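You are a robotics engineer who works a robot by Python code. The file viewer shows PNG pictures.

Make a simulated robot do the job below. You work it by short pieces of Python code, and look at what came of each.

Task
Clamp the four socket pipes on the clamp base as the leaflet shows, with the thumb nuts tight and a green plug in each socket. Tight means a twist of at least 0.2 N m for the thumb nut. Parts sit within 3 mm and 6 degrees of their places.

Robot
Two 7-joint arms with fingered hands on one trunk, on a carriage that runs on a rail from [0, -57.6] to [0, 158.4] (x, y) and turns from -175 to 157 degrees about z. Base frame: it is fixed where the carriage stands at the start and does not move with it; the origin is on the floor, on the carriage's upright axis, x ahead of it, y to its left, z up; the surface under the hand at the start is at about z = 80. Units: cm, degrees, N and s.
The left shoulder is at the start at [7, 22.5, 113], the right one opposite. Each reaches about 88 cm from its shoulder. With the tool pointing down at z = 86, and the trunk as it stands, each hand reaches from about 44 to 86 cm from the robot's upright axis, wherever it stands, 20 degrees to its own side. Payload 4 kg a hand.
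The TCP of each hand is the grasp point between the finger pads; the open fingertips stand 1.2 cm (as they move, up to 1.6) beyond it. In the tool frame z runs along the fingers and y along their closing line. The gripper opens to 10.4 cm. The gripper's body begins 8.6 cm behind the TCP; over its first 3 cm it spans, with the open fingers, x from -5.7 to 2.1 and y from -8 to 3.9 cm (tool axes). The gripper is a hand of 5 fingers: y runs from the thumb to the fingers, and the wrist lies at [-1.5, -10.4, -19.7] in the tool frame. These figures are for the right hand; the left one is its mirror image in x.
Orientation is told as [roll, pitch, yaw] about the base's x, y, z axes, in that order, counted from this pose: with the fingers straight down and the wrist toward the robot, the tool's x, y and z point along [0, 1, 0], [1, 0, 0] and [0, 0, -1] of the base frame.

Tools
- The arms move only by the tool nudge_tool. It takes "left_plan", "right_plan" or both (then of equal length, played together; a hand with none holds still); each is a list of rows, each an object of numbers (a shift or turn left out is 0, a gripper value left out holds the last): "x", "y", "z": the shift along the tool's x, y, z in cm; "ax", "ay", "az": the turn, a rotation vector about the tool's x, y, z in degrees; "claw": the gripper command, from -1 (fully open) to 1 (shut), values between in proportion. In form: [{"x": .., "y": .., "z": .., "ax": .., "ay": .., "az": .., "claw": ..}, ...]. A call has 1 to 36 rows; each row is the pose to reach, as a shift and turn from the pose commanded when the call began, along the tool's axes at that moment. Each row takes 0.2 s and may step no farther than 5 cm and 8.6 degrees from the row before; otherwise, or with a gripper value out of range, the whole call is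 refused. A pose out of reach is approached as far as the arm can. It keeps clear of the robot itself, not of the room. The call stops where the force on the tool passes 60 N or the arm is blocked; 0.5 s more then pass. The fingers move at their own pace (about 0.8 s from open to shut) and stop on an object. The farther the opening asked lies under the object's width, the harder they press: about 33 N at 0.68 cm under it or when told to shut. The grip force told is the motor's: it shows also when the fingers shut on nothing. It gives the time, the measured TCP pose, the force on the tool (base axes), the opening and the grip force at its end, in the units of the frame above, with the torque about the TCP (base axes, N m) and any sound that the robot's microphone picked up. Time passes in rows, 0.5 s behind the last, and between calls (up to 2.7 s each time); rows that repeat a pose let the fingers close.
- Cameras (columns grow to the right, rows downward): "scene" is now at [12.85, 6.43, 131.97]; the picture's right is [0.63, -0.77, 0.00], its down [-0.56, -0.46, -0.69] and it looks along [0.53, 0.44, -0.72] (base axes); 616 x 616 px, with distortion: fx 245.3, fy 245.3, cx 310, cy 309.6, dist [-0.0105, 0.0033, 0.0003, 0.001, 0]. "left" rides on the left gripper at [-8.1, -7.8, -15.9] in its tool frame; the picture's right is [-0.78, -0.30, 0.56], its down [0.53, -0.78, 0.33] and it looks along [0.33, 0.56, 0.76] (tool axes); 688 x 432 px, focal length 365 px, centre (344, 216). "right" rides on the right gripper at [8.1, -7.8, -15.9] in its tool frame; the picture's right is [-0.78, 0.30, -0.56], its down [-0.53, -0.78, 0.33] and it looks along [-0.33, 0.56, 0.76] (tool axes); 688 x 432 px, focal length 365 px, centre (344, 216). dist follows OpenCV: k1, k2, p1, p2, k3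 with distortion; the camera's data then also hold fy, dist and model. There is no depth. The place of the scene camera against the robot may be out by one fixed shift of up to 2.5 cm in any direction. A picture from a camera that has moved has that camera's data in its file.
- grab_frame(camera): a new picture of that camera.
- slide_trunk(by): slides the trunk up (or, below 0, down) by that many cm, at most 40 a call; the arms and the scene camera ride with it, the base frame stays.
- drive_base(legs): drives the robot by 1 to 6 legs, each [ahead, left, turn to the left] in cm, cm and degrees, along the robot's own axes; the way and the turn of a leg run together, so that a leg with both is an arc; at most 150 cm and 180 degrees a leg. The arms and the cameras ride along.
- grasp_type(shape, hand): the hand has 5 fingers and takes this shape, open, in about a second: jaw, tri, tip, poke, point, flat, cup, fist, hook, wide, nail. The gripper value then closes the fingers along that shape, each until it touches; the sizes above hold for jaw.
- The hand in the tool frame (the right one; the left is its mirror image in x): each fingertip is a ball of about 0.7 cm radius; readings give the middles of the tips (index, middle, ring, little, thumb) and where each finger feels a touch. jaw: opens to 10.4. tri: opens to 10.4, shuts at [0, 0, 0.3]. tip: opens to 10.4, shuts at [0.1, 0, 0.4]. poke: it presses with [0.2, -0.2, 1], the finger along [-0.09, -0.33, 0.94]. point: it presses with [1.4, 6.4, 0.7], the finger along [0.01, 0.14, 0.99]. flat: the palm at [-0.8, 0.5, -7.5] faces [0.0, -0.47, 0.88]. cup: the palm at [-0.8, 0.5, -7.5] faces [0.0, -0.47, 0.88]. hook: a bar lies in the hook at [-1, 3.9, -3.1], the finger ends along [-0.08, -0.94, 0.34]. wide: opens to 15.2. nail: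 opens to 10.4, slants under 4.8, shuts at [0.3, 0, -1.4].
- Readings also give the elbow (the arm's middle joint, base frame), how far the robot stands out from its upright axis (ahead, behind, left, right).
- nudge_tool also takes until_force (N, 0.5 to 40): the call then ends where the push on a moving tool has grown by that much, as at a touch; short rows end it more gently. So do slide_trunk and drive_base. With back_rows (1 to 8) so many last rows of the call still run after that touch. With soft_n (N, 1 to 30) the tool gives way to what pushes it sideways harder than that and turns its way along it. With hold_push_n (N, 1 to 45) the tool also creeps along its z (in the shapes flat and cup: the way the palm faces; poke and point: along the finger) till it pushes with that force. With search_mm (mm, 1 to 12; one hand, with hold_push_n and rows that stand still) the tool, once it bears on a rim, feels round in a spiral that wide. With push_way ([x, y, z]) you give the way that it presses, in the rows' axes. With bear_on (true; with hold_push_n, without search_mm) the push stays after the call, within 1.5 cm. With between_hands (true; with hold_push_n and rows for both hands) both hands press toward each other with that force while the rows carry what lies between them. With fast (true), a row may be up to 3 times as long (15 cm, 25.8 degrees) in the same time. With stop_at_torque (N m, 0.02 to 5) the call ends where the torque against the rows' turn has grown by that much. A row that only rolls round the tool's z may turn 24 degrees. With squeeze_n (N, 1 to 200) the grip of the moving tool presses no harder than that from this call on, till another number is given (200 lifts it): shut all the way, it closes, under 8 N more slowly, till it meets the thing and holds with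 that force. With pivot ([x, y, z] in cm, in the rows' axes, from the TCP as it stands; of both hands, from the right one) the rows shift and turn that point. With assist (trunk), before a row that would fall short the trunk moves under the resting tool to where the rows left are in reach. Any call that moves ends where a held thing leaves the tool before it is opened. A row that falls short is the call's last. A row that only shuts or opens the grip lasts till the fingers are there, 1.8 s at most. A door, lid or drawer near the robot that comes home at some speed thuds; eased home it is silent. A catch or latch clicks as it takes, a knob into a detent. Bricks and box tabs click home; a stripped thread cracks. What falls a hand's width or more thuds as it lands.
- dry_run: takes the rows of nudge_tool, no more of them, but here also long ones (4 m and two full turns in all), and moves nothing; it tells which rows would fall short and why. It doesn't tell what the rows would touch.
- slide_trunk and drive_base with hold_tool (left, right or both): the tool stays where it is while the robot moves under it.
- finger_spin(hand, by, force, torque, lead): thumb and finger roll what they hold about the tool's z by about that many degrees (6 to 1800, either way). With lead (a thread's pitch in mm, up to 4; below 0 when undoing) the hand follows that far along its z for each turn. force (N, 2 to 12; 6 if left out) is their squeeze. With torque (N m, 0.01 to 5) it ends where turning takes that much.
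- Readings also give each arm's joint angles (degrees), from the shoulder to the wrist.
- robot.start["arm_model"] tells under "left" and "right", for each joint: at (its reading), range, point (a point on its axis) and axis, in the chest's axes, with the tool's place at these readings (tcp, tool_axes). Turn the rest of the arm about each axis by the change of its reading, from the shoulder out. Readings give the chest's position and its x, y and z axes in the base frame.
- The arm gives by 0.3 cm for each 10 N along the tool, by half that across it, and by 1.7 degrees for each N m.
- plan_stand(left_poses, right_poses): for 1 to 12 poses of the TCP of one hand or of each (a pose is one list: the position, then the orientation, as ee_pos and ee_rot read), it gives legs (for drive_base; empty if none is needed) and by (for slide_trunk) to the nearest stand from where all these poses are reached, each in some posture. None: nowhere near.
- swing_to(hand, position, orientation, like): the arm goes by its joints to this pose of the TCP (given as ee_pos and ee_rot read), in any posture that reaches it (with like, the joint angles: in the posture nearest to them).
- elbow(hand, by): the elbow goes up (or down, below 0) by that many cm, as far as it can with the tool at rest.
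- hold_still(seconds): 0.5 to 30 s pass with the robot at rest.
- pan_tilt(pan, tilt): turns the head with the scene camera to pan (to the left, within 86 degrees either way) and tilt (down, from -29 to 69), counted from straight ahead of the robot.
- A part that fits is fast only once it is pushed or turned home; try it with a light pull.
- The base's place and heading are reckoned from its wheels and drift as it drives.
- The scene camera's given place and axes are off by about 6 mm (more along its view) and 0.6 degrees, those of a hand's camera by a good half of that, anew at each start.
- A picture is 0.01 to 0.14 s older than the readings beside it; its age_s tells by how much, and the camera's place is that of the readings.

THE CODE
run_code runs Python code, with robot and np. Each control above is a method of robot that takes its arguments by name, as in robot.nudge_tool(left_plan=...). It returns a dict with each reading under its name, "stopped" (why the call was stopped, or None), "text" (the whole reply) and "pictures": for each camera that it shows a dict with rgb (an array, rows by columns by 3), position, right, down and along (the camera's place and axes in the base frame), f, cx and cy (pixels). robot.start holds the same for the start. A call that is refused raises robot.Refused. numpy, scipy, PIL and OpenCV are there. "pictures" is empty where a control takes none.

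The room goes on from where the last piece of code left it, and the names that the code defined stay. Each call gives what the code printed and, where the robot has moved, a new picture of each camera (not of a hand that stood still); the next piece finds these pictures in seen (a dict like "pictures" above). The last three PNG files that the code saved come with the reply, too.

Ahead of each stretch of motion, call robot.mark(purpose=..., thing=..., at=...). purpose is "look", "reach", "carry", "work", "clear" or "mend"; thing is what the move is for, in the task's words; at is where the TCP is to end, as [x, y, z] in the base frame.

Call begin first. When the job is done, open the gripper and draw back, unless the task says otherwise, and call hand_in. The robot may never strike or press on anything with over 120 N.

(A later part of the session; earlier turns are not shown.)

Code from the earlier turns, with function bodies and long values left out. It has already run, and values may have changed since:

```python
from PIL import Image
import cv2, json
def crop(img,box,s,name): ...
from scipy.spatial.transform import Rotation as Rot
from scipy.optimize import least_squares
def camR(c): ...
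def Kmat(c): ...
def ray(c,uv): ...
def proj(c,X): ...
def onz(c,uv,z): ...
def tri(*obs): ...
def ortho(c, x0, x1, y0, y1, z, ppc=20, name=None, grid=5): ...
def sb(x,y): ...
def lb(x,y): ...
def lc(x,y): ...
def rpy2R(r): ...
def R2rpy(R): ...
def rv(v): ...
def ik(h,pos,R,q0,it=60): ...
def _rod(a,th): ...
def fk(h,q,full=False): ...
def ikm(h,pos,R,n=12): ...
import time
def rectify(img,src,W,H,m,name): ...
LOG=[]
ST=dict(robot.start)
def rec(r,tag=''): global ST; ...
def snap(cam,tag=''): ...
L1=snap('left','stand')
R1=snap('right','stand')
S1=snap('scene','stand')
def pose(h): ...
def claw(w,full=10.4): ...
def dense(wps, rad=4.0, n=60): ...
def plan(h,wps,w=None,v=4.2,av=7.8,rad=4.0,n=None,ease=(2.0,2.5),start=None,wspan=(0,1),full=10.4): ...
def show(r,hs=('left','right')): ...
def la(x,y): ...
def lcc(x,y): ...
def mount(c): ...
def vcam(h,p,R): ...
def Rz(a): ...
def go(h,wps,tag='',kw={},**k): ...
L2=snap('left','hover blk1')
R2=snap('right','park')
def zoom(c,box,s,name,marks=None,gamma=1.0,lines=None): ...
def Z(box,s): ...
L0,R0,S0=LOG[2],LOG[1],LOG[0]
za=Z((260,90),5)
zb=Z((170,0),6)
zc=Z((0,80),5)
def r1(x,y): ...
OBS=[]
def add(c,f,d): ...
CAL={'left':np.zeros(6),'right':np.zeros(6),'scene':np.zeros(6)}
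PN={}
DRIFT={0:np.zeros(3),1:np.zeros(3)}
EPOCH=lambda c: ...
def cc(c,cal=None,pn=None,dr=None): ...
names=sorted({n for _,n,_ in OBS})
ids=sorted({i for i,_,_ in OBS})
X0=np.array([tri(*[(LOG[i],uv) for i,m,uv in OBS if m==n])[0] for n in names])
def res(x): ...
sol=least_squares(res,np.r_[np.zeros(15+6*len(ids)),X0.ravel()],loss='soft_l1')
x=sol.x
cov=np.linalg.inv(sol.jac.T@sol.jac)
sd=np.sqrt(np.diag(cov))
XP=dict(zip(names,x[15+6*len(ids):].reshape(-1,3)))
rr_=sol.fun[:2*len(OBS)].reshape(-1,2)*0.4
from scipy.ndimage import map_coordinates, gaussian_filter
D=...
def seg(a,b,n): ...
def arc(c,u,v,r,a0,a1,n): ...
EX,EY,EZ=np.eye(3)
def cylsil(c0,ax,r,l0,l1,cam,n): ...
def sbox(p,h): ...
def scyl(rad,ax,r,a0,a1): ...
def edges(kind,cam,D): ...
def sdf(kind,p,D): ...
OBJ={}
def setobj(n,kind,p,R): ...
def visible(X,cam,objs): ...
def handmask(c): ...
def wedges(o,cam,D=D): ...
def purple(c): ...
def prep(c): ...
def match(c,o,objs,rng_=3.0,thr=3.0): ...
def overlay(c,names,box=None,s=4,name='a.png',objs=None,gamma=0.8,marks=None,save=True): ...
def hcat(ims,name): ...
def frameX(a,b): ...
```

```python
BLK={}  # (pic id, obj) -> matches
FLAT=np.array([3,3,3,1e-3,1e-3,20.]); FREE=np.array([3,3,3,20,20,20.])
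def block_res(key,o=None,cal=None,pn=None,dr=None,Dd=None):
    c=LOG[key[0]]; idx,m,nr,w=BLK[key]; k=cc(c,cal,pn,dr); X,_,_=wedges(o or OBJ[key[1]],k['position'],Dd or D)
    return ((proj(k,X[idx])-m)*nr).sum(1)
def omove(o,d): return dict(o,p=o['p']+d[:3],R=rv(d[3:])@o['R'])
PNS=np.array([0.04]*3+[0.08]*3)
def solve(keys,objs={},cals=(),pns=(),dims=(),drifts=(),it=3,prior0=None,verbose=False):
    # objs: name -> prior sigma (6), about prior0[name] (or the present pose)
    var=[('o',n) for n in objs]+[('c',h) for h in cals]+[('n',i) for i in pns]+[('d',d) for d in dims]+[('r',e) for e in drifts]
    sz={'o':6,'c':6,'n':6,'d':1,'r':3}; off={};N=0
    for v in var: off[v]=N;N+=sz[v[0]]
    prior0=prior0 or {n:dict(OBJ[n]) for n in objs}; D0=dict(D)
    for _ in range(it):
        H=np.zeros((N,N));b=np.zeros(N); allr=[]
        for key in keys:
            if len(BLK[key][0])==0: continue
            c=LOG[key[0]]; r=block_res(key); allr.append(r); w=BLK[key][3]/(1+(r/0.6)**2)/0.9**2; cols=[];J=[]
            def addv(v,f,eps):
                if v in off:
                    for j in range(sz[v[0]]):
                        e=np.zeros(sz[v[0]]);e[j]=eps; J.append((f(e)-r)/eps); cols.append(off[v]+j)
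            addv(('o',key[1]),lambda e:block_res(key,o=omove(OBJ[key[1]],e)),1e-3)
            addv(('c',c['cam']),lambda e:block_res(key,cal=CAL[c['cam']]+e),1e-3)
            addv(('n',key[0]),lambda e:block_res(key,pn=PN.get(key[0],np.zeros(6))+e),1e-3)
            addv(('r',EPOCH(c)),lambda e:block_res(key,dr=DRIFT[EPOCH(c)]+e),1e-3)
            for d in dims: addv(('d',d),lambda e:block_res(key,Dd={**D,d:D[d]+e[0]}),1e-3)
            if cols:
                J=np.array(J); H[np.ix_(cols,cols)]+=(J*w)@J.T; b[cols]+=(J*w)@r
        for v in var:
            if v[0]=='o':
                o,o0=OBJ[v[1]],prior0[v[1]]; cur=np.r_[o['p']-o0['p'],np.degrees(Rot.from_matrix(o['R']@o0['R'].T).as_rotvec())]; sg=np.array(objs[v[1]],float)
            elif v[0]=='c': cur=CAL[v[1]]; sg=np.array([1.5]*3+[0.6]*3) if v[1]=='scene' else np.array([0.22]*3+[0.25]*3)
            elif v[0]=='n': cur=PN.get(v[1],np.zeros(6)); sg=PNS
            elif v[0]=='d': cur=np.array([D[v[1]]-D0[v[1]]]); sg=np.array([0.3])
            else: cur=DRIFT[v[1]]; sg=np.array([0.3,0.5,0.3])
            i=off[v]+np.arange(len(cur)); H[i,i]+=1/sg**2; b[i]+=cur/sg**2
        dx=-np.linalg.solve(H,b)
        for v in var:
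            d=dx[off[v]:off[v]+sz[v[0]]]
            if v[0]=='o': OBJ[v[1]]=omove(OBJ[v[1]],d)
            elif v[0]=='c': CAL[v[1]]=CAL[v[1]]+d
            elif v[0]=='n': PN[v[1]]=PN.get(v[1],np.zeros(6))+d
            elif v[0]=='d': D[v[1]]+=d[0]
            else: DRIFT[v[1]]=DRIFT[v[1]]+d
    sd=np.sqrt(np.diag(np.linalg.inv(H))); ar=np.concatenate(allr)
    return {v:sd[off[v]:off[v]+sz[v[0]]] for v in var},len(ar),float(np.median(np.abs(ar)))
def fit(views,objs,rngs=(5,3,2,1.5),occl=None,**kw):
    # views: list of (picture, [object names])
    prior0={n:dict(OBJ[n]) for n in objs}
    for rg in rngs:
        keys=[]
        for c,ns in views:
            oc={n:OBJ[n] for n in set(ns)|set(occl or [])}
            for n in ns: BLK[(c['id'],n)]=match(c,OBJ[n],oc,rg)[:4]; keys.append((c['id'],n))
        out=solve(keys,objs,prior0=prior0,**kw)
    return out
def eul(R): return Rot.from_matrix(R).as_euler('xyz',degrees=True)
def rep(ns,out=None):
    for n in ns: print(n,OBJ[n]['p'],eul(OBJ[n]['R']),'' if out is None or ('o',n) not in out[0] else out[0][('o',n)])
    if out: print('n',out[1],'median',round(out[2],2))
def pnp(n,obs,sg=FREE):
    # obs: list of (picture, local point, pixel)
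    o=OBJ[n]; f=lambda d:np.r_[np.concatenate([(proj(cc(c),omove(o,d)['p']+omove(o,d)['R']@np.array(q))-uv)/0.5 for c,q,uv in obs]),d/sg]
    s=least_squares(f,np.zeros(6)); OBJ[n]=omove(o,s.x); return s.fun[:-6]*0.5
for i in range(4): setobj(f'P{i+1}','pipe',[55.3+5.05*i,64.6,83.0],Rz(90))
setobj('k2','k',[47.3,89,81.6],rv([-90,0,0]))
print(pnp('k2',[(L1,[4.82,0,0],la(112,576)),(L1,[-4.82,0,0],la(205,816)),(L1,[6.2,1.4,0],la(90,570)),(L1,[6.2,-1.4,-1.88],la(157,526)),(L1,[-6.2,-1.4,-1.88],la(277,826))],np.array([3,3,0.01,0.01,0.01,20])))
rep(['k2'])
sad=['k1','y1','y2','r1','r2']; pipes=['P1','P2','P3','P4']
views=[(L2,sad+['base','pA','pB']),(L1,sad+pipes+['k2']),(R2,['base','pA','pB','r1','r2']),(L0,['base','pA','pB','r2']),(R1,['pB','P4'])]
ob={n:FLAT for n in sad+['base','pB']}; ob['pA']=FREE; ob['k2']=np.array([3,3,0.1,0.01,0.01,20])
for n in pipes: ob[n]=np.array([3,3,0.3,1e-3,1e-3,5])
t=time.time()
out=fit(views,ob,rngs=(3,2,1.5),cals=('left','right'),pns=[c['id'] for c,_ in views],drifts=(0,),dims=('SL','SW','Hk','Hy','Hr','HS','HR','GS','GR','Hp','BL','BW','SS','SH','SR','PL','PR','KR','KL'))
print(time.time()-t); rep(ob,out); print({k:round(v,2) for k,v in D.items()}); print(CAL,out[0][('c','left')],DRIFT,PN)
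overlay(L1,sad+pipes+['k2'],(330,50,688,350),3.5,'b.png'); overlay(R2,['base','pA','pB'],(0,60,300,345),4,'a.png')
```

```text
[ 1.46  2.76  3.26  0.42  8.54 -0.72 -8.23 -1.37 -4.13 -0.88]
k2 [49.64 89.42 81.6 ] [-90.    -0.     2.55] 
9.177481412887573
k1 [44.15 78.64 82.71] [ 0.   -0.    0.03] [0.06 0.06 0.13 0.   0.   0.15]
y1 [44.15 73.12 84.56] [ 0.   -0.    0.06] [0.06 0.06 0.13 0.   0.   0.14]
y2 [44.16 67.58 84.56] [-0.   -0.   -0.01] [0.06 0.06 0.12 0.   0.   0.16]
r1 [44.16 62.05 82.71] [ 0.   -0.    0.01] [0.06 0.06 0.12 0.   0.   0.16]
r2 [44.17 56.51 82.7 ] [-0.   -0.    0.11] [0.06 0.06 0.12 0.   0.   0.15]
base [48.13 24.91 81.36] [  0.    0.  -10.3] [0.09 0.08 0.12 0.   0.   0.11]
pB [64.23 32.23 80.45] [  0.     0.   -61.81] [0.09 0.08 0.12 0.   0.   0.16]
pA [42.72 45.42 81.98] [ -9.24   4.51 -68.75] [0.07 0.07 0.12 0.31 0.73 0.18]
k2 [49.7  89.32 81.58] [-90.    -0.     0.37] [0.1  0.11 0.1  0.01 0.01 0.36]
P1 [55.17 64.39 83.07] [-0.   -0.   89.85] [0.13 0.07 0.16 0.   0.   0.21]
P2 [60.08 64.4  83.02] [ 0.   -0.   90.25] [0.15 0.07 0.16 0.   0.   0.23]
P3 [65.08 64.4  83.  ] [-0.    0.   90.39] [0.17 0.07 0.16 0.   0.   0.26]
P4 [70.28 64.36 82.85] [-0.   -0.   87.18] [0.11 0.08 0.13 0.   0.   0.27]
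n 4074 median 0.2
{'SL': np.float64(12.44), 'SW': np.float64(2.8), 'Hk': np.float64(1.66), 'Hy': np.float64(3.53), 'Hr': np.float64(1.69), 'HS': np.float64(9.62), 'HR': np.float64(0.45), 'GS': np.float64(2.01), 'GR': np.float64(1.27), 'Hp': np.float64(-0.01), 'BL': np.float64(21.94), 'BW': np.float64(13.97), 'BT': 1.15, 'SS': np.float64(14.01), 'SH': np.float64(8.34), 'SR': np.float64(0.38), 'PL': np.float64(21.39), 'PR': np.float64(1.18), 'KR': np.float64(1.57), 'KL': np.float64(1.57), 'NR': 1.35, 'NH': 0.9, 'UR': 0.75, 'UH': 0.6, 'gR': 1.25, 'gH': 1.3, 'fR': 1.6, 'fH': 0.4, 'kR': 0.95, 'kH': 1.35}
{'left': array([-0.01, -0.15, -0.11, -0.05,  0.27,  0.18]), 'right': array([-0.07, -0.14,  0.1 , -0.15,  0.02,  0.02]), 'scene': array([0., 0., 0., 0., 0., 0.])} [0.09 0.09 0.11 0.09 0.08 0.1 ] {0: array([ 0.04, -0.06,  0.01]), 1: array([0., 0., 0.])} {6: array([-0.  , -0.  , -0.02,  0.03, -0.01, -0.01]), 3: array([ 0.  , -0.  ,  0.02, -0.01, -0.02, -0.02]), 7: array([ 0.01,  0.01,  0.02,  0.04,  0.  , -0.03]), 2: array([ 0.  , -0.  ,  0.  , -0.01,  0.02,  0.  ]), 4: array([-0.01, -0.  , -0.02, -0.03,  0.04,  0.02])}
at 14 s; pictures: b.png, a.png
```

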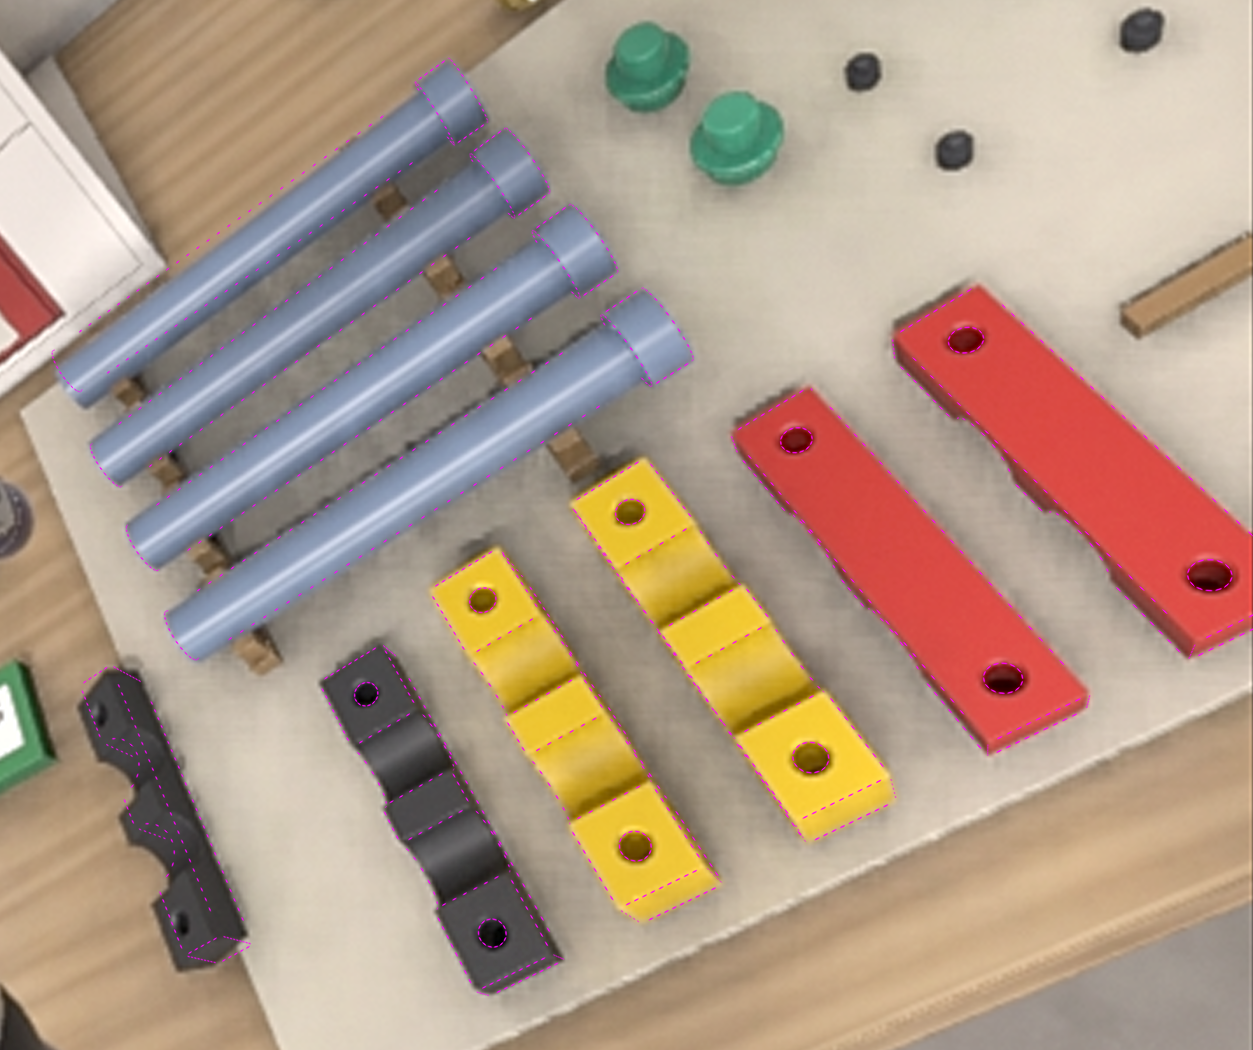

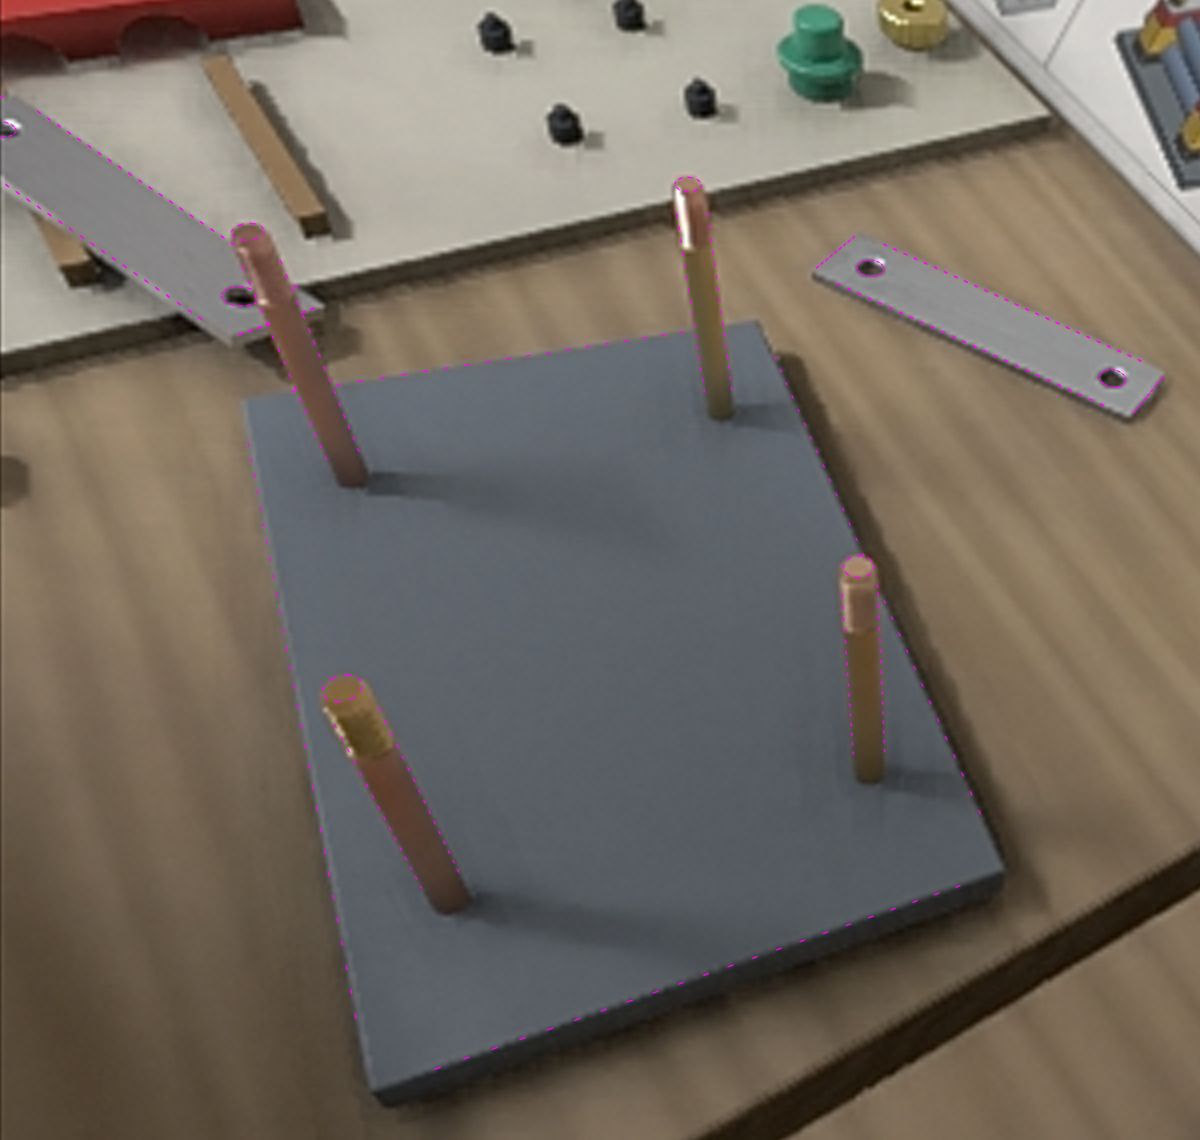

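```python
D['Hp']=0.3; D['SL']=12.42
setobj('k2','k',[49.3,89,82.0],rv([-50,0,0]))
obs=[(L1,[4.81,0,0],la(112,576)),(L1,[-4.81,0,0],la(205,816)),(L1,[6.2,1.4,0],la(90,570)),(L1,[6.2,-1.4,0],la(123,526)),(L1,[6.2,-1.4,-1.68],la(157,526)),(L1,[-6.2,-1.4,-1.68],la(277,826)),(L1,[-6.2,1.4,0],la(206,868)),(L1,[-3.28,1.4,0],la(174,795))]
print(pnp('k2',obs)); rep(['k2'])
for i in range(4): setobj(f'P{i+1}','pipe',[55.15+4.96*i,64.4,83.03],Rz(90))
out=fit([(L1,['k2'])],{'k2':FREE},rngs=(2,1.5,1.5)); rep(['k2'],out)
o=OBJ['k2']; print(np.array([[sx*6.2,sy*1.4,z] for sx in(1,-1) for sy in(1,-1) for z in(0,-1.68)])@o['R'].T+o['p'])
print(onz(cc(L1),[la(359,1047),la(24,232)],81.03))
hcat([overlay(L1,['k2'],(335,225,415,340),8,gamma=0.5,save=False),zoom(L1,(335,225,415,340),8,None,gamma=0.5)],'a.png')
hcat([zoom(S1,(135,250,215,330),8,None,gamma=0.6),zoom(S0,(170,220,250,300),8,None,gamma=0.6)],'b.png')
```

```text
[ 1.    0.65  0.15 -0.46  0.23 -0.3  -1.12  0.27 -0.08 -0.17  0.79  0.36 -0.87  0.46 -0.11 -0.81]
k2 [49.86 89.43 81.9 ] [-32.56   0.11  -0.12] 
k2 [49.59 89.11 82.5 ] [-28.77   0.46   0.33] [0.11 0.11 0.27 0.93 0.89 0.42]
n 180 median 0.11
[[55.78 90.38 81.78]
 [55.77 89.57 80.31]
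 [55.81 87.92 83.13]
 [55.8  87.11 81.65]
 [43.38 90.31 81.88]
 [43.37 89.5  80.41]
 [43.41 87.85 83.23]
 [43.4  87.04 81.75]]
[[36.57 87.8  81.03]
 [72.58 87.92 81.03]]
at 14 s; pictures: a.png, b.png
```

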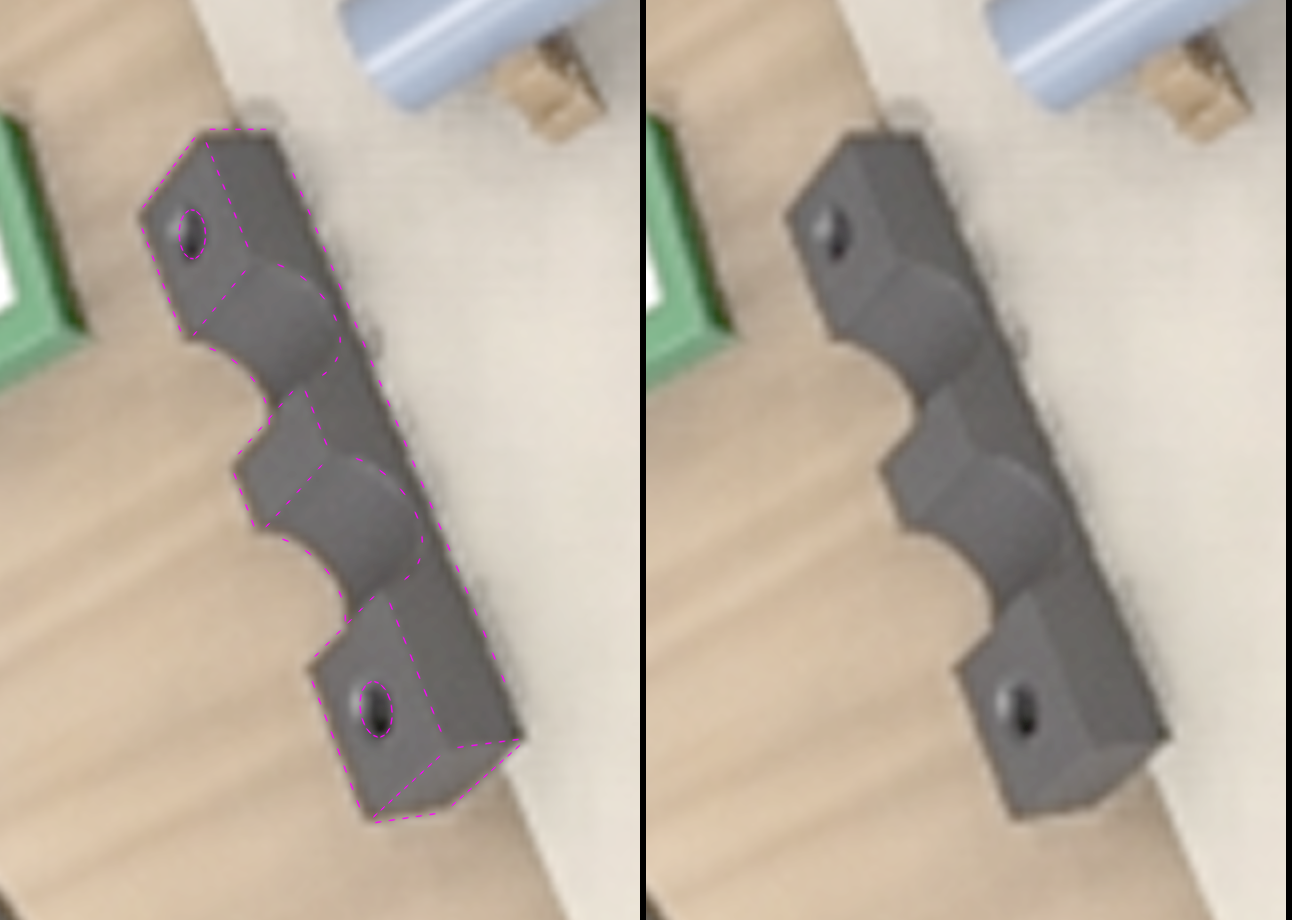

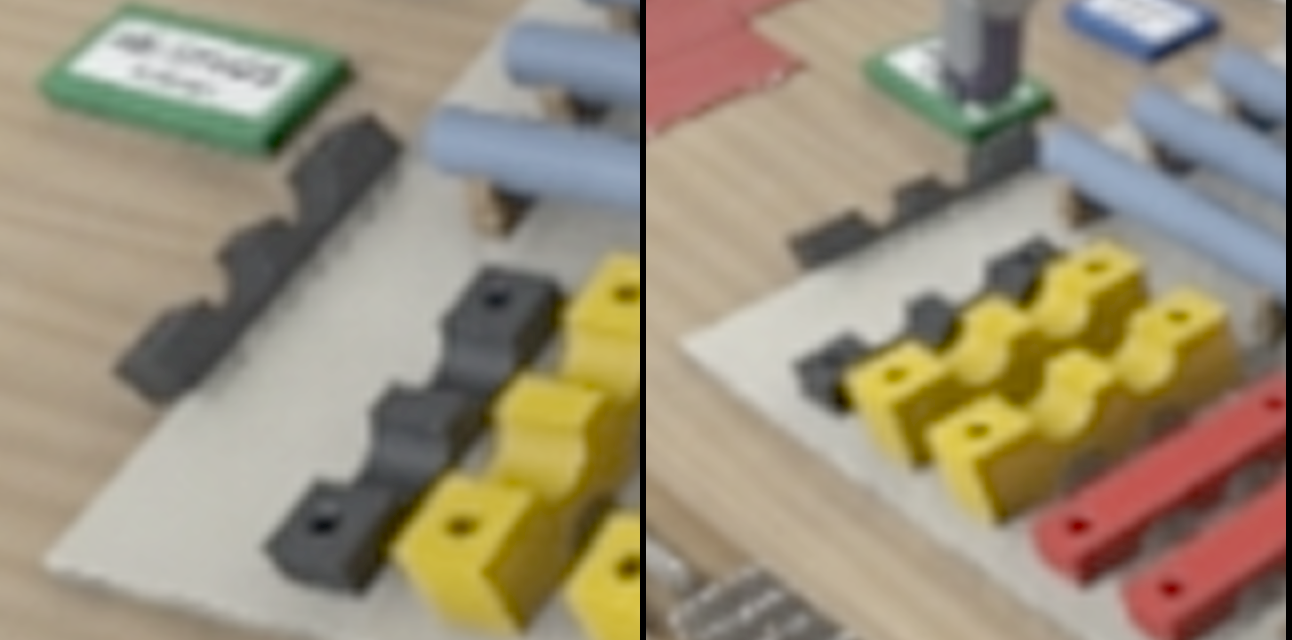

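```python
def tool(c,h=None):
    h=h or c['cam']; return np.array(c['st'][h+'_ee_pos']),rpy2R(c['st'][h+'_ee_rot'])
def ontool(c,uv,xp):
    p,R=tool(c); k=cc(c); o=R.T@(k['position']-p); d=R.T@ray(k,uv); return o+d*(xp-o[0])/d[0]
print('DIP',ontool(L2,za(396,580),-1.55),'PIP',ontool(L2,za(255,455),-1.7),'thumb IP',ontool(L2,(371,355),-0.9))
p,R=tool(L2); tips=np.array(L2['st']['left_fingertips'])@R.T+p; k=cc(L2)
ln=[]
for t in tips[[0,1,4]]:
    d=t-k['position']; d/=np.linalg.norm(d); u=np.cross(d,EZ);u/=np.linalg.norm(u); ln.append(proj(k,arc(t,u,np.cross(d,u),0.7,0,370,40)[0]))
zoom(L2,(250,140,420,400),5,'a.png',lines=ln)
```

```text
DIP [-1.55  3.98 -1.12] PIP [-1.7   4.37 -3.66] thumb IP [-0.9  -4.22 -2.09]
at 14 s; pictures: a.png
```

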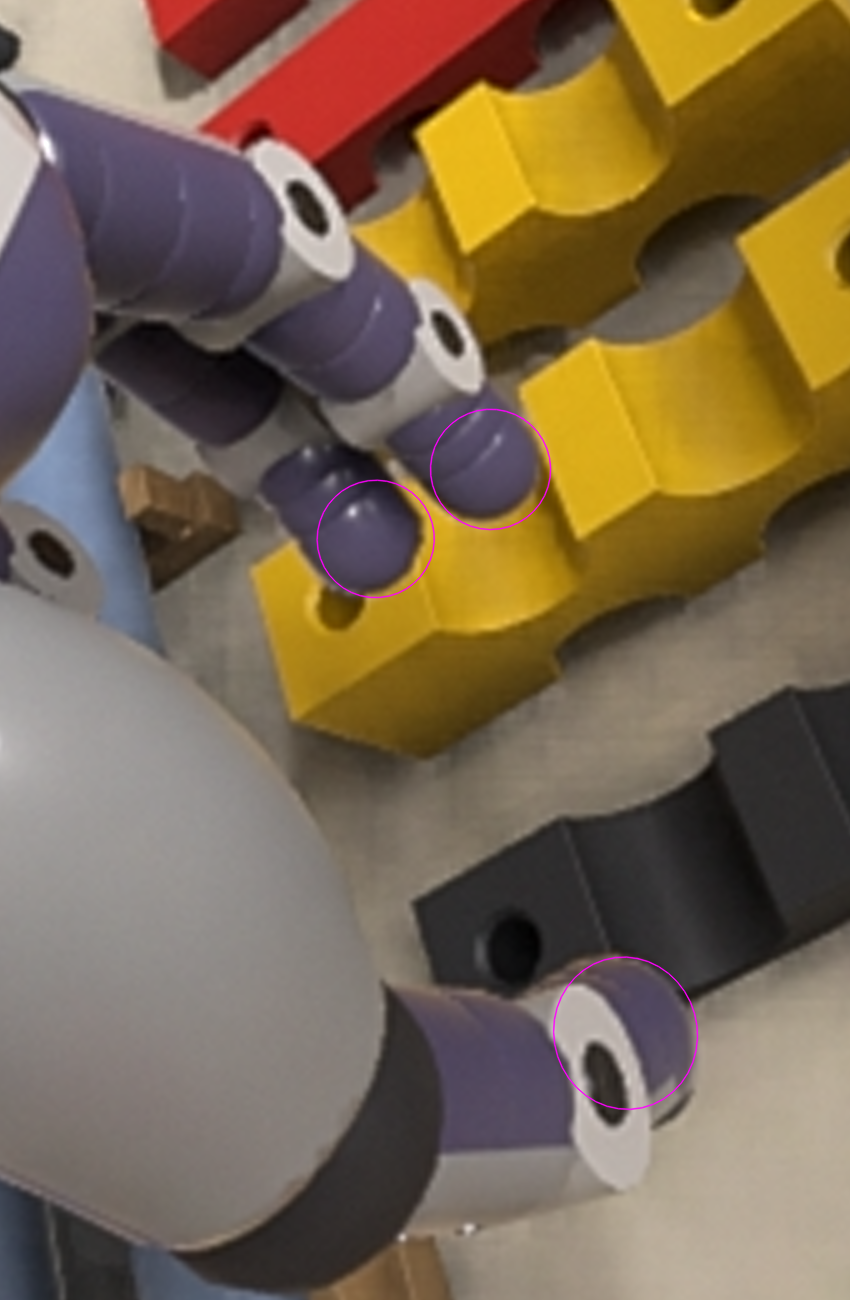

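```python
def T(o,p,R=np.eye(3)): return o['p']+o['R']@np.array(p,float), o['R']@R
GK=(np.array([-0.25,0.12,-0.46]),rv([0,-10,0])@rpy2R([0,0,-90]))
gp,gR=T(OBJ['k1'],*GK); print(gp,R2rpy(gR))
robot.mark(purpose='reach',thing='black saddle',at=gp.tolist())
r=go('left',[(gp+[0,0,3.5],gR),(gp,gR)],w=3.5,wspan=(0,0.4),v=1.6,av=4,rad=1.5)
print(r['left_fingertips'])
def grip(h,n,c=1.0,**kw):
    r=rec(robot.nudge_tool(**{h+'_plan':[{'claw':c}]},squeeze_n=n,**kw)); show(r,(h,)); print(r[h+'_fingertips']); return r
```

```text
[43.9  78.76 82.25] [ 10.     0.   -89.97]
7 rows t 15.7 stopped: None
left [43.93, 78.8, 82.38] [9.8, -0.1, -90.1] F [-0.7, 0.6, 0.7] T [-0.01, 0.0, 0.0] w 3.5 g 0.1 q [-50.0, 101.4, 22.8, 92.4, 141.2, -56.3, -109.3]
   left_touch : [None, [0.8, 5.32, -1.98], None, None, None]
   left joints allow a turn about the tool's z of : [110.0, -170.0]
[[-0.91, 2.35, 0.35], [0.92, 2.4, 0.36], [2.54, -0.71, -5.46], [3.55, -0.85, -6.22], [0.0, -2.55, 0.24]]
at 16 s; pictures: scene, left
```

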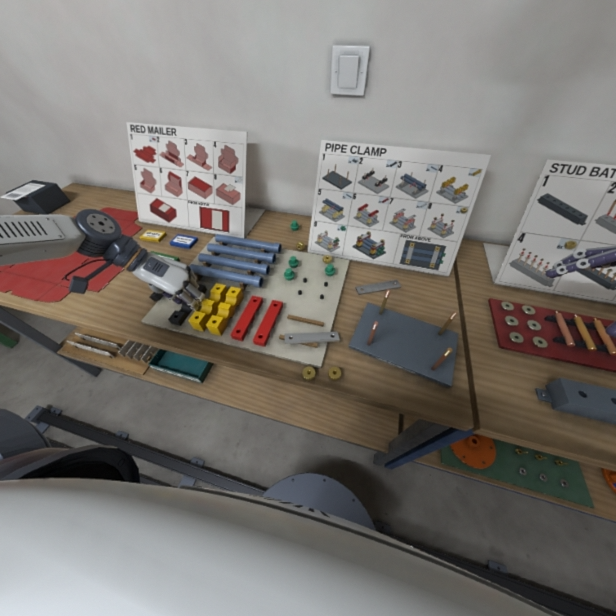

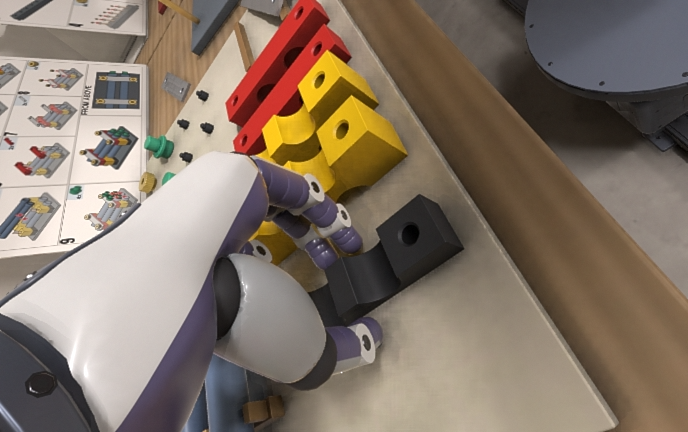

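```python
L3=snap('left','at k1')
overlay(L3,sad,(210,0,480,380),3.5,'a.png')
```

```text
at 16 s; pictures: a.png
```

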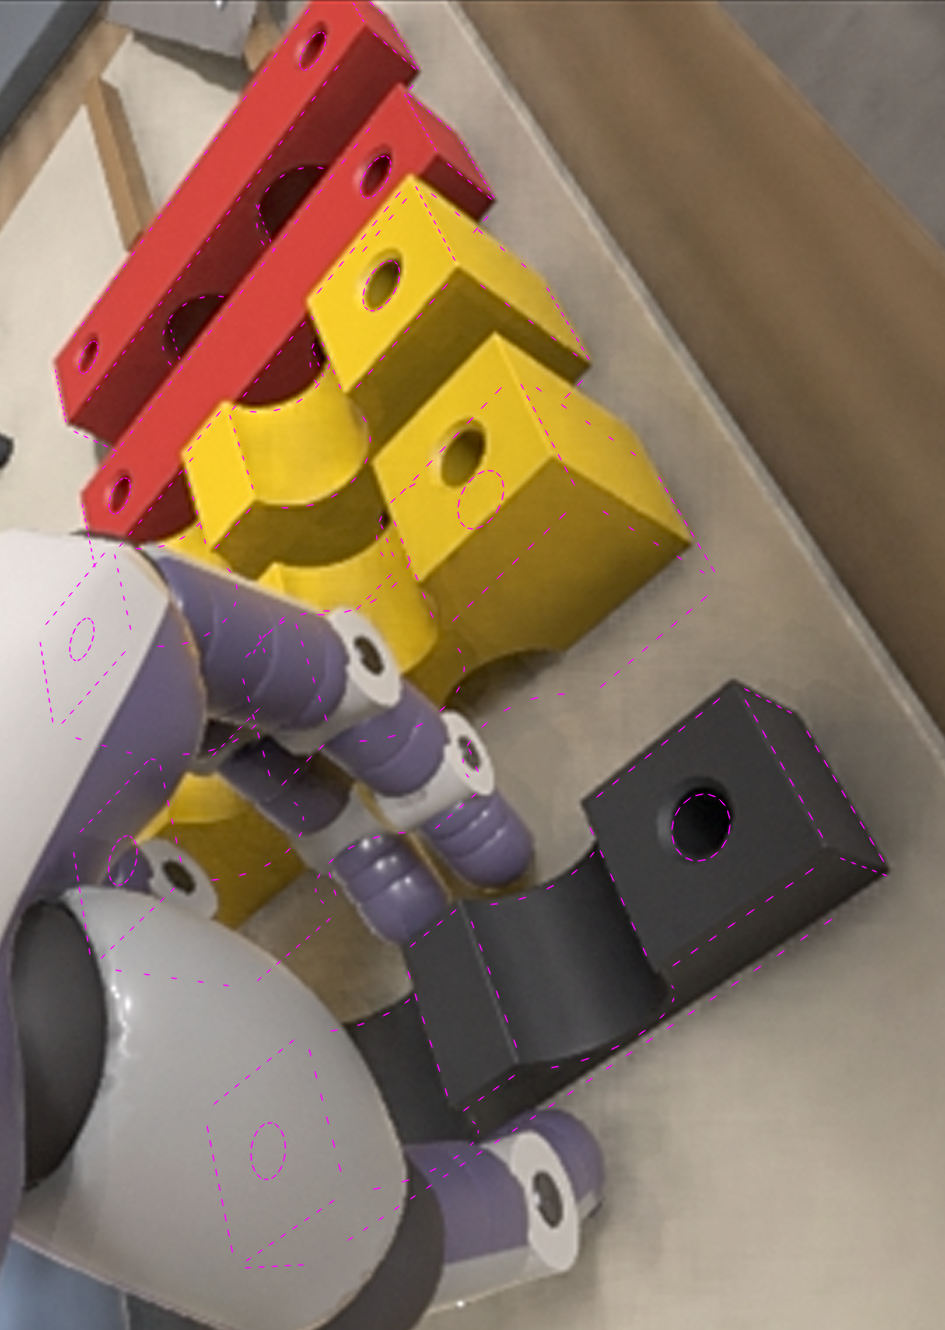

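```python
OBJ['y1b']=dict(OBJ['y1']); OBJ['y1b']['p']=OBJ['y1']['p']+[0,-1.0,0]
zz=Z((210,0),3.5)
print(pnp('y1b',[(L3,[-6.21,-1.4,0],zz(496,335)),(L3,[-6.21,1.4,0],zz(552,460)),(L3,[-6.21,1.4,-3.53],zz(691,544)),(L3,[-4.81,0,0],zz(461,452))],FLAT))
GV=[(L2,sad+['base','pA','pB']),(L1,sad+pipes+['k2']),(R2,['base','pA','pB','r1','r2']),(L0,['base','pA','pB','r2']),(R1,['pB','P4']),(L3,['k1','y1b','y2','r1','r2'])]
ob['y1b']=FLAT; ob['k2']=FREE
out=fit(GV,ob,rngs=(4,2.5,1.5),cals=('left','right'),pns=[c['id'] for c,_ in GV],drifts=(0,),dims=('SL','SW','Hk','Hy','Hr','HS'))
rep(ob,out); print({k:round(float(v),2) for k,v in D.items()}); print(CAL,out[0][('c','left')],DRIFT,PN)
r=grip('left',12)
```

```text
[ 0.64 -0.32  0.01 -0.65 -0.33  0.13 -0.34  0.9 ]
k1 [44.12 78.61 82.72] [ 0.   -0.    0.03] [0.06 0.05 0.11 0.   0.   0.13]
y1 [44.12 73.09 84.55] [ 0.   -0.    0.07] [0.05 0.05 0.11 0.   0.   0.14]
y2 [44.13 67.55 84.54] [-0.   -0.   -0.02] [0.05 0.05 0.11 0.   0.   0.15]
r1 [44.13 62.03 82.7 ] [-0.   -0.   -0.01] [0.06 0.05 0.11 0.   0.   0.15]
r2 [44.14 56.49 82.67] [ 0.   -0.    0.12] [0.06 0.06 0.11 0.   0.   0.14]
base [48.09 24.91 81.33] [  0.     0.   -10.28] [0.08 0.07 0.11 0.   0.   0.11]
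pB [64.19 32.24 80.41] [  0.    -0.   -61.77] [0.08 0.07 0.11 0.   0.   0.17]
pA [42.71 45.4  81.95] [-11.1    4.55 -68.82] [0.07 0.06 0.11 0.36 0.83 0.19]
k2 [49.62 89.13 82.36] [-28.71   0.27   0.22] [0.14 0.13 0.31 0.94 0.93 0.45]
P1 [55.13 64.36 83.03] [-0.   -0.   89.85] [0.09 0.06 0.14 0.   0.   0.21]
P2 [60.05 64.37 82.96] [ 0.   -0.   90.26] [0.1  0.06 0.14 0.   0.   0.23]
P3 [65.06 64.38 82.93] [-0.    0.   90.48] [0.12 0.07 0.14 0.   0.   0.25]
P4 [69.99 64.39 83.  ] [ 0.   -0.   90.01] [0.09 0.07 0.12 0.   0.   0.26]
y1b [44.13 72.04 84.55] [ 0.   -0.   -1.73] [0.06 0.08 0.12 0.   0.   0.22]
n 4540 median 0.2
{'SL': 12.42, 'SW': 2.79, 'Hk': 1.69, 'Hy': 3.54, 'Hr': 1.7, 'HS': 9.63, 'HR': 0.45, 'GS': 2.01, 'GR': 1.27, 'Hp': 0.3, 'BL': 21.94, 'BW': 13.97, 'BT': 1.15, 'SS': 14.01, 'SH': 8.34, 'SR': 0.38, 'PL': 21.39, 'PR': 1.18, 'KR': 1.57, 'KL': 1.57, 'NR': 1.35, 'NH': 0.9, 'UR': 0.75, 'UH': 0.6, 'gR': 1.25, 'gH': 1.3, 'fR': 1.6, 'fH': 0.4, 'kR': 0.95, 'kH': 1.35}
{'left': array([ 0.03, -0.16, -0.08, -0.09,  0.28,  0.18]), 'right': array([-0.09, -0.11,  0.08, -0.14, -0.  ,  0.  ]), 'scene': array([0., 0., 0., 0., 0., 0.])} [0.08 0.08 0.09 0.09 0.07 0.09] {0: array([ 0.03, -0.06,  0.02]), 1: array([0., 0., 0.])} {6: array([-0.  , -0.04, -0.02,  0.01, -0.01, -0.01]), 3: array([ 0.  , -0.  ,  0.02, -0.01, -0.01, -0.04]), 7: array([ 0.01,  0.01,  0.01,  0.03, -0.01, -0.04]), 2: array([ 0.  , -0.  ,  0.  , -0.01,  0.02,  0.  ]), 4: array([-0.01, -0.  , -0.02, -0.02,  0.05,  0.02]), 9: array([0.  , 0.04, 0.01, 0.01, 0.01, 0.03])}
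t 17.3 stopped: None
left [43.92, 78.8, 82.37] [9.8, 0.0, -90.1] F [-0.1, -0.7, 0.8] T [0.0, 0.0, 0.02] w 2.32 g 12.1 q [-50.0, 101.4, 22.8, 92.4, 141.1, -56.3, -109.3]
   left_mean force : [0.14, 0.04, 0.02]
   left_touch : [[-0.85, 1.39, 0.39], [0.88, 1.33, 0.43], None, None, [0.05, -1.4, 0.28]]
   right_mean force : [-0.21, -0.13, 0.0]
   left joints allow a turn about the tool's z of : [110.0, -170.0]
[[-0.84, 1.9, 0.38], [0.96, 1.8, 0.41], [2.5, -0.68, -6.13], [3.6, -0.85, -6.7], [-0.01, -1.83, 0.28]]
at 17 s; pictures: scene, left
```

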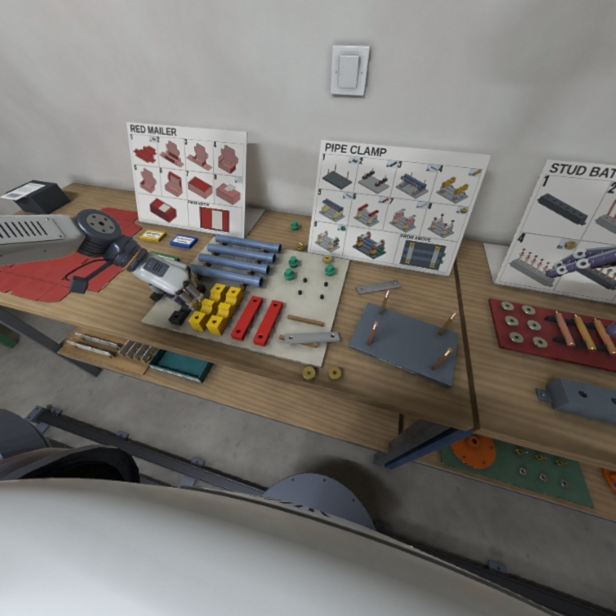

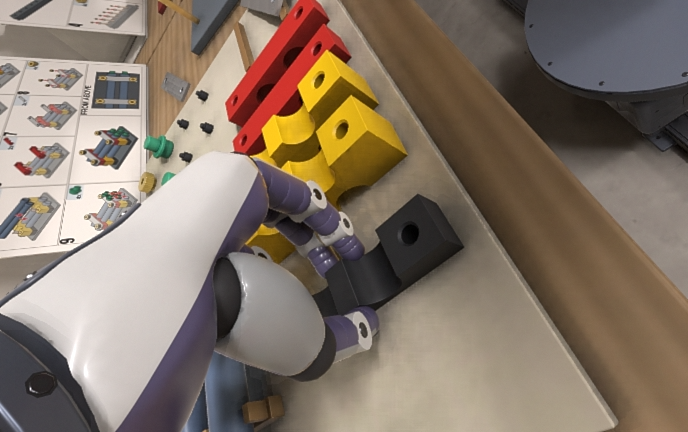

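```python
def inhand(n,h):
    p,R=pose(h); o=OBJ[n]; return R.T@(o['p']-p),R.T@o['R']
def fromhand(n,kind,h,ih):
    p,R=pose(h); setobj(n,kind,p+R@ih[0],R@ih[1])
def toolfor(po,Ro,ih):
    R=Ro@ih[1].T; return po-R@ih[0],R
L4=snap('left','grip k1'); OBJ['k1g']=dict(OBJ['k1']); OBJ['k1g']['p']=OBJ['k1']['p']+[0,0.1,0]
out=fit([(L4,['k1g','y1b','y2'])],{'k1g':np.array([.3,.3,.1,2,2,3])},pns=[L4['id']],rngs=(4,2.5,1.5)); rep(['k1g'],out)
IH=inhand('k1g','left'); print(IH[0],eul(IH[1]))
def seat(side,ztop):  # side -1: right pair, +1: left pair; ztop over the base's top
    return T(OBJ['base'],[0,side*D['SS']/2,ztop])
def carry(h,via,target,tag,dry=True,**k):
    rows=plan(h,via+[target],**k)
    if dry:
        t=robot.dry_run(**{h+'_plan':rows})['text']
        if not t.startswith('every row'): print(t); raise RuntimeError('reach')
    r=rec(robot.nudge_tool(**{h+'_plan':rows}),tag); print(len(rows),'rows',end=' '); show(r,(h,)); return r
tp,tR=toolfor(*seat(-1,D['SH']+D['Hk']+0.7),IH); print(tp,R2rpy(tR))
p,R=pose('left')
robot.mark(purpose='carry',thing='black saddle',at=toolfor(*seat(-1,D['Hk']),IH)[0].tolist())
r=carry('left',[(p+[0,0.3,7],R),([45.5,55,95],R),(tp+[0,3,3],tR)],(tp,tR),'hover',rad=[0,3.5,10,3,0],ease=(3,4))
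```

```text
k1g [44.11 78.74 82.72] [ 0.27 -0.07  1.86] [0.02 0.03 0.04 0.7  0.46 0.28]
n 290 median 0.25
[ 0.25  0.06 -0.31] [-179.39   -9.72   -1.99]
[46.66 18.12 91.71] [   9.74   -0.27 -102.25]
left hand would fall short: row 14, 15, 16, 17, 18, 19, 20 (row 14: joint 1, 2 at its end (1 is at the shoulder); short by 2.1 cm and 1.0 degrees; another posture of the arm reaches the last pose; with assist the robot looks for a place from which the rows are in reach)
left fingertips at the last pose, as now bent (base frame): [[45.6, 16.3, 91.1], [47.2, 16.1, 91.4], [48.2, 18.5, 98.1], [49.2, 18.3, 98.9], [47.1, 19.9, 91.3]]
Traceback (most recent call last):
  File "code23", line 22, in <module>
    r=carry('left',[(p+[0,0.3,7],R),([45.5,55,95],R),(tp+[0,3,3],tR)],(tp,tR),'hover',rad=[0,3.5,10,3,0],ease=(3,4))
  File "code23", line 17, in carry
    if not t.startswith('every row'): print(t); raise RuntimeError('reach')
                                                ^^^^^^^^^^^^^^^^^^^^^^^^^^^
RuntimeError: reach
at 17 s; pictures: scene
```

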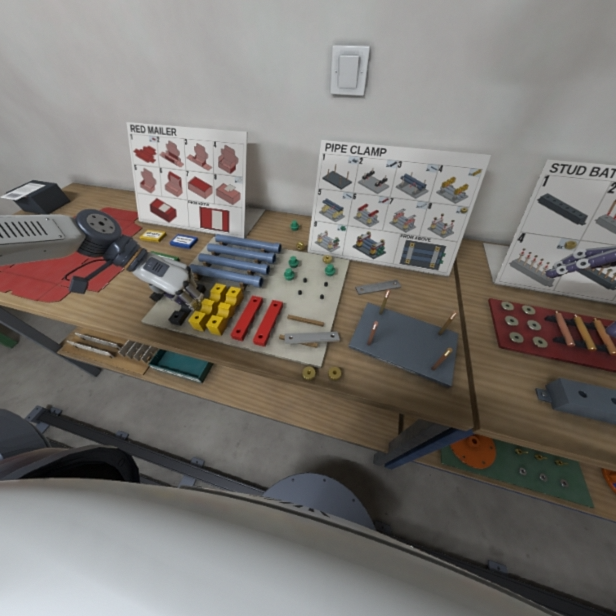

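```python
chest=np.array(ST['chest position']); qn=np.array(ST['left_joint angles'])
def ikmin(h,pos,R,q0):
    q=np.array(q0,float)
    for k in range(100):
        p_,Rt,pts,axs=fk(h,q,True); e=np.r_[pos-chest-p_,20*Rot.from_matrix(R@Rt.T).as_rotvec()]
        J=np.vstack([np.cross(axs,p_-pts).T,20*axs.T]); dq=J.T@np.linalg.solve(J@J.T+4*np.eye(6),e); dq*=min(1,0.1/max(np.abs(dq).max(),1e-9)); q+=np.degrees(dq)
    return q
qa=ikmin('left',p+[0,0,10],R,qn); print(np.round(qa))
for tgt,TR,qi in[(tp+[0,0,3],tR,[65,0,-80,70,95,-50,-40]),(tp+[0,0,3],tR,[50,0,-50,70,75,-60,-40]),(np.array([45,60,96]),R,[40,60,-50,100,110,-65,-70])]:
    qb=ikmin('left',tgt,TR,qi); print('end',np.round(qb))
    for s in np.linspace(0,1,9):
        pp,RR,pts,_=fk('left',qa+s*(qb-qa),True); print('   ',np.round(pp+chest,1),np.round(R2rpy(RR)),'elbow',np.round(pts[3]+chest))
```

```text
[-30.  95.  24.  96. 131. -72. -94.]
end [ 83.   7. -81.  90.  89. -61. -25.]
    [43.9 78.8 92.4] [ 10.  -0. -90.] elbow [ 10.  92. 116.]
    [43.1 79.3 88.4] [  6.  -6. -78.] elbow [  8.  92. 110.]
    [44.3 75.2 84.3] [  1. -13. -71.] elbow [  9.  90. 103.]
    [47.3 67.2 82. ] [ -5. -19. -68.] elbow [12. 87. 98.]
    [50.5 56.6 82.5] [ -9. -23. -71.] elbow [18. 83. 94.]
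    [52.4 44.9 85.5] [ -9. -23. -78.] elbow [26. 79. 94.]
    [52.  33.8 89.6] [ -5. -20. -87.] elbow [33. 73. 97.]
    [49.6 24.6 93. ] [  1. -12. -96.] elbow [ 38.  66. 102.]
    [46.7 18.1 94.7] [  10.   -0. -102.] elbow [ 41.  60. 110.]
end [ 65.  -0. -58.  90.  70. -81. -29.]
    [43.9 78.8 92.4] [ 10.  -0. -90.] elbow [ 10.  92. 116.]
    [42.1 80.  87.8] [  6.  -4. -80.] elbow [  8.  92. 109.]
    [42.2 76.8 82.9] [  0.  -9. -73.] elbow [  8.  90. 102.]
    [44.2 69.8 79.3] [ -5. -14. -71.] elbow [11. 87. 96.]
    [47.2 60.1 78.4] [ -9. -16. -73.] elbow [16. 82. 92.]
    [49.8 48.9 80.3] [ -9. -17. -79.] elbow [22. 77. 90.]
    [50.9 37.6 84.5] [ -6. -15. -88.] elbow [29. 70. 91.]
    [49.8 27.1 89.7] [  0.  -9. -96.] elbow [35. 63. 94.]
    [46.7 18.1 94.7] [  10.   -0. -102.] elbow [ 38.  56. 100.]
end [ 55.  69. -44. 116. 107. -75. -52.]
    [43.9 78.8 92.4] [ 10.  -0. -90.] elbow [ 10.  92. 116.]
    [43.1 78.2 92.2] [  9.  -1. -87.] elbow [  9.  92. 114.]
    [42.7 76.9 92. ] [  8.  -2. -85.] elbow [  9.  92. 112.]
    [42.7 74.9 91.9] [  7.  -3. -84.] elbow [  9.  92. 111.]
    [43.  72.4 92. ] [  7.  -3. -84.] elbow [ 10.  91. 109.]
    [43.6 69.4 92.5] [  7.  -4. -85.] elbow [ 11.  91. 108.]
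    [44.1 66.3 93.4] [  7.  -3. -86.] elbow [ 14.  90. 107.]
    [44.7 63.1 94.6] [  8.  -2. -88.] elbow [ 16.  90. 106.]
    [45. 60. 96.] [ 10.   0. -90.] elbow [ 19.  89. 107.]
at 17 s; pictures: none, as the robot has not moved
```

```python
r=go('left',[(p+[0,0.2,10.5],R)],v=2.8,ease=(3,2))
assert 2.1<r['left_width']<2.7
qb=ikmin('left',np.array([45,58,96]),R,[50,58,-58,110,110,-68,-60]); print(qb)
r=rec(robot.swing_to(hand='left',position=[45,58,96],orientation=R2rpy(R).tolist(),like=qb.tolist())); show(r,('left',))
r=carry('left',[(tp+[0,3.5,3],tR)],(tp,tR),'hover',rad=[0,3.5,0],ease=(2,4))
```

```text
6 rows t 18.9 stopped: None
left [44.01, 78.96, 92.75] [9.8, 0.0, -90.1] F [0.5, 0.3, -0.7] T [-0.02, -0.02, -0.01] w 2.29 g 11.8 q [-30.1, 94.8, 24.7, 95.6, 130.9, -73.0, -93.6]
   left_touch : [[-0.8, 1.4, 0.44], [0.96, 1.34, 0.4], None, None, [0.04, -1.41, 0.35]]
   left joints allow a turn about the tool's z of : [110.0, -140.0]
[ 61.11  68.53 -51.58 117.22 106.36 -72.27 -49.3 ]
Traceback (most recent call last):
  File "code25", line 5, in <module>
    r=rec(robot.swing_to(hand='left',position=[45,58,96],orientation=R2rpy(R).tolist(),like=qb.tolist())); show(r,('left',))
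          ~~~~~~~~~~~~~~^^^^^^^^^^^^^^^^^^^^^^^^^^^^^^^^^^^^^^^^^^^^^^^^^^^^^^^^^^^^^^^^^^^^^^^^^^^^^^^^
Refused: it found no way there; nothing moved
at 19 s; pictures: scene, left
```

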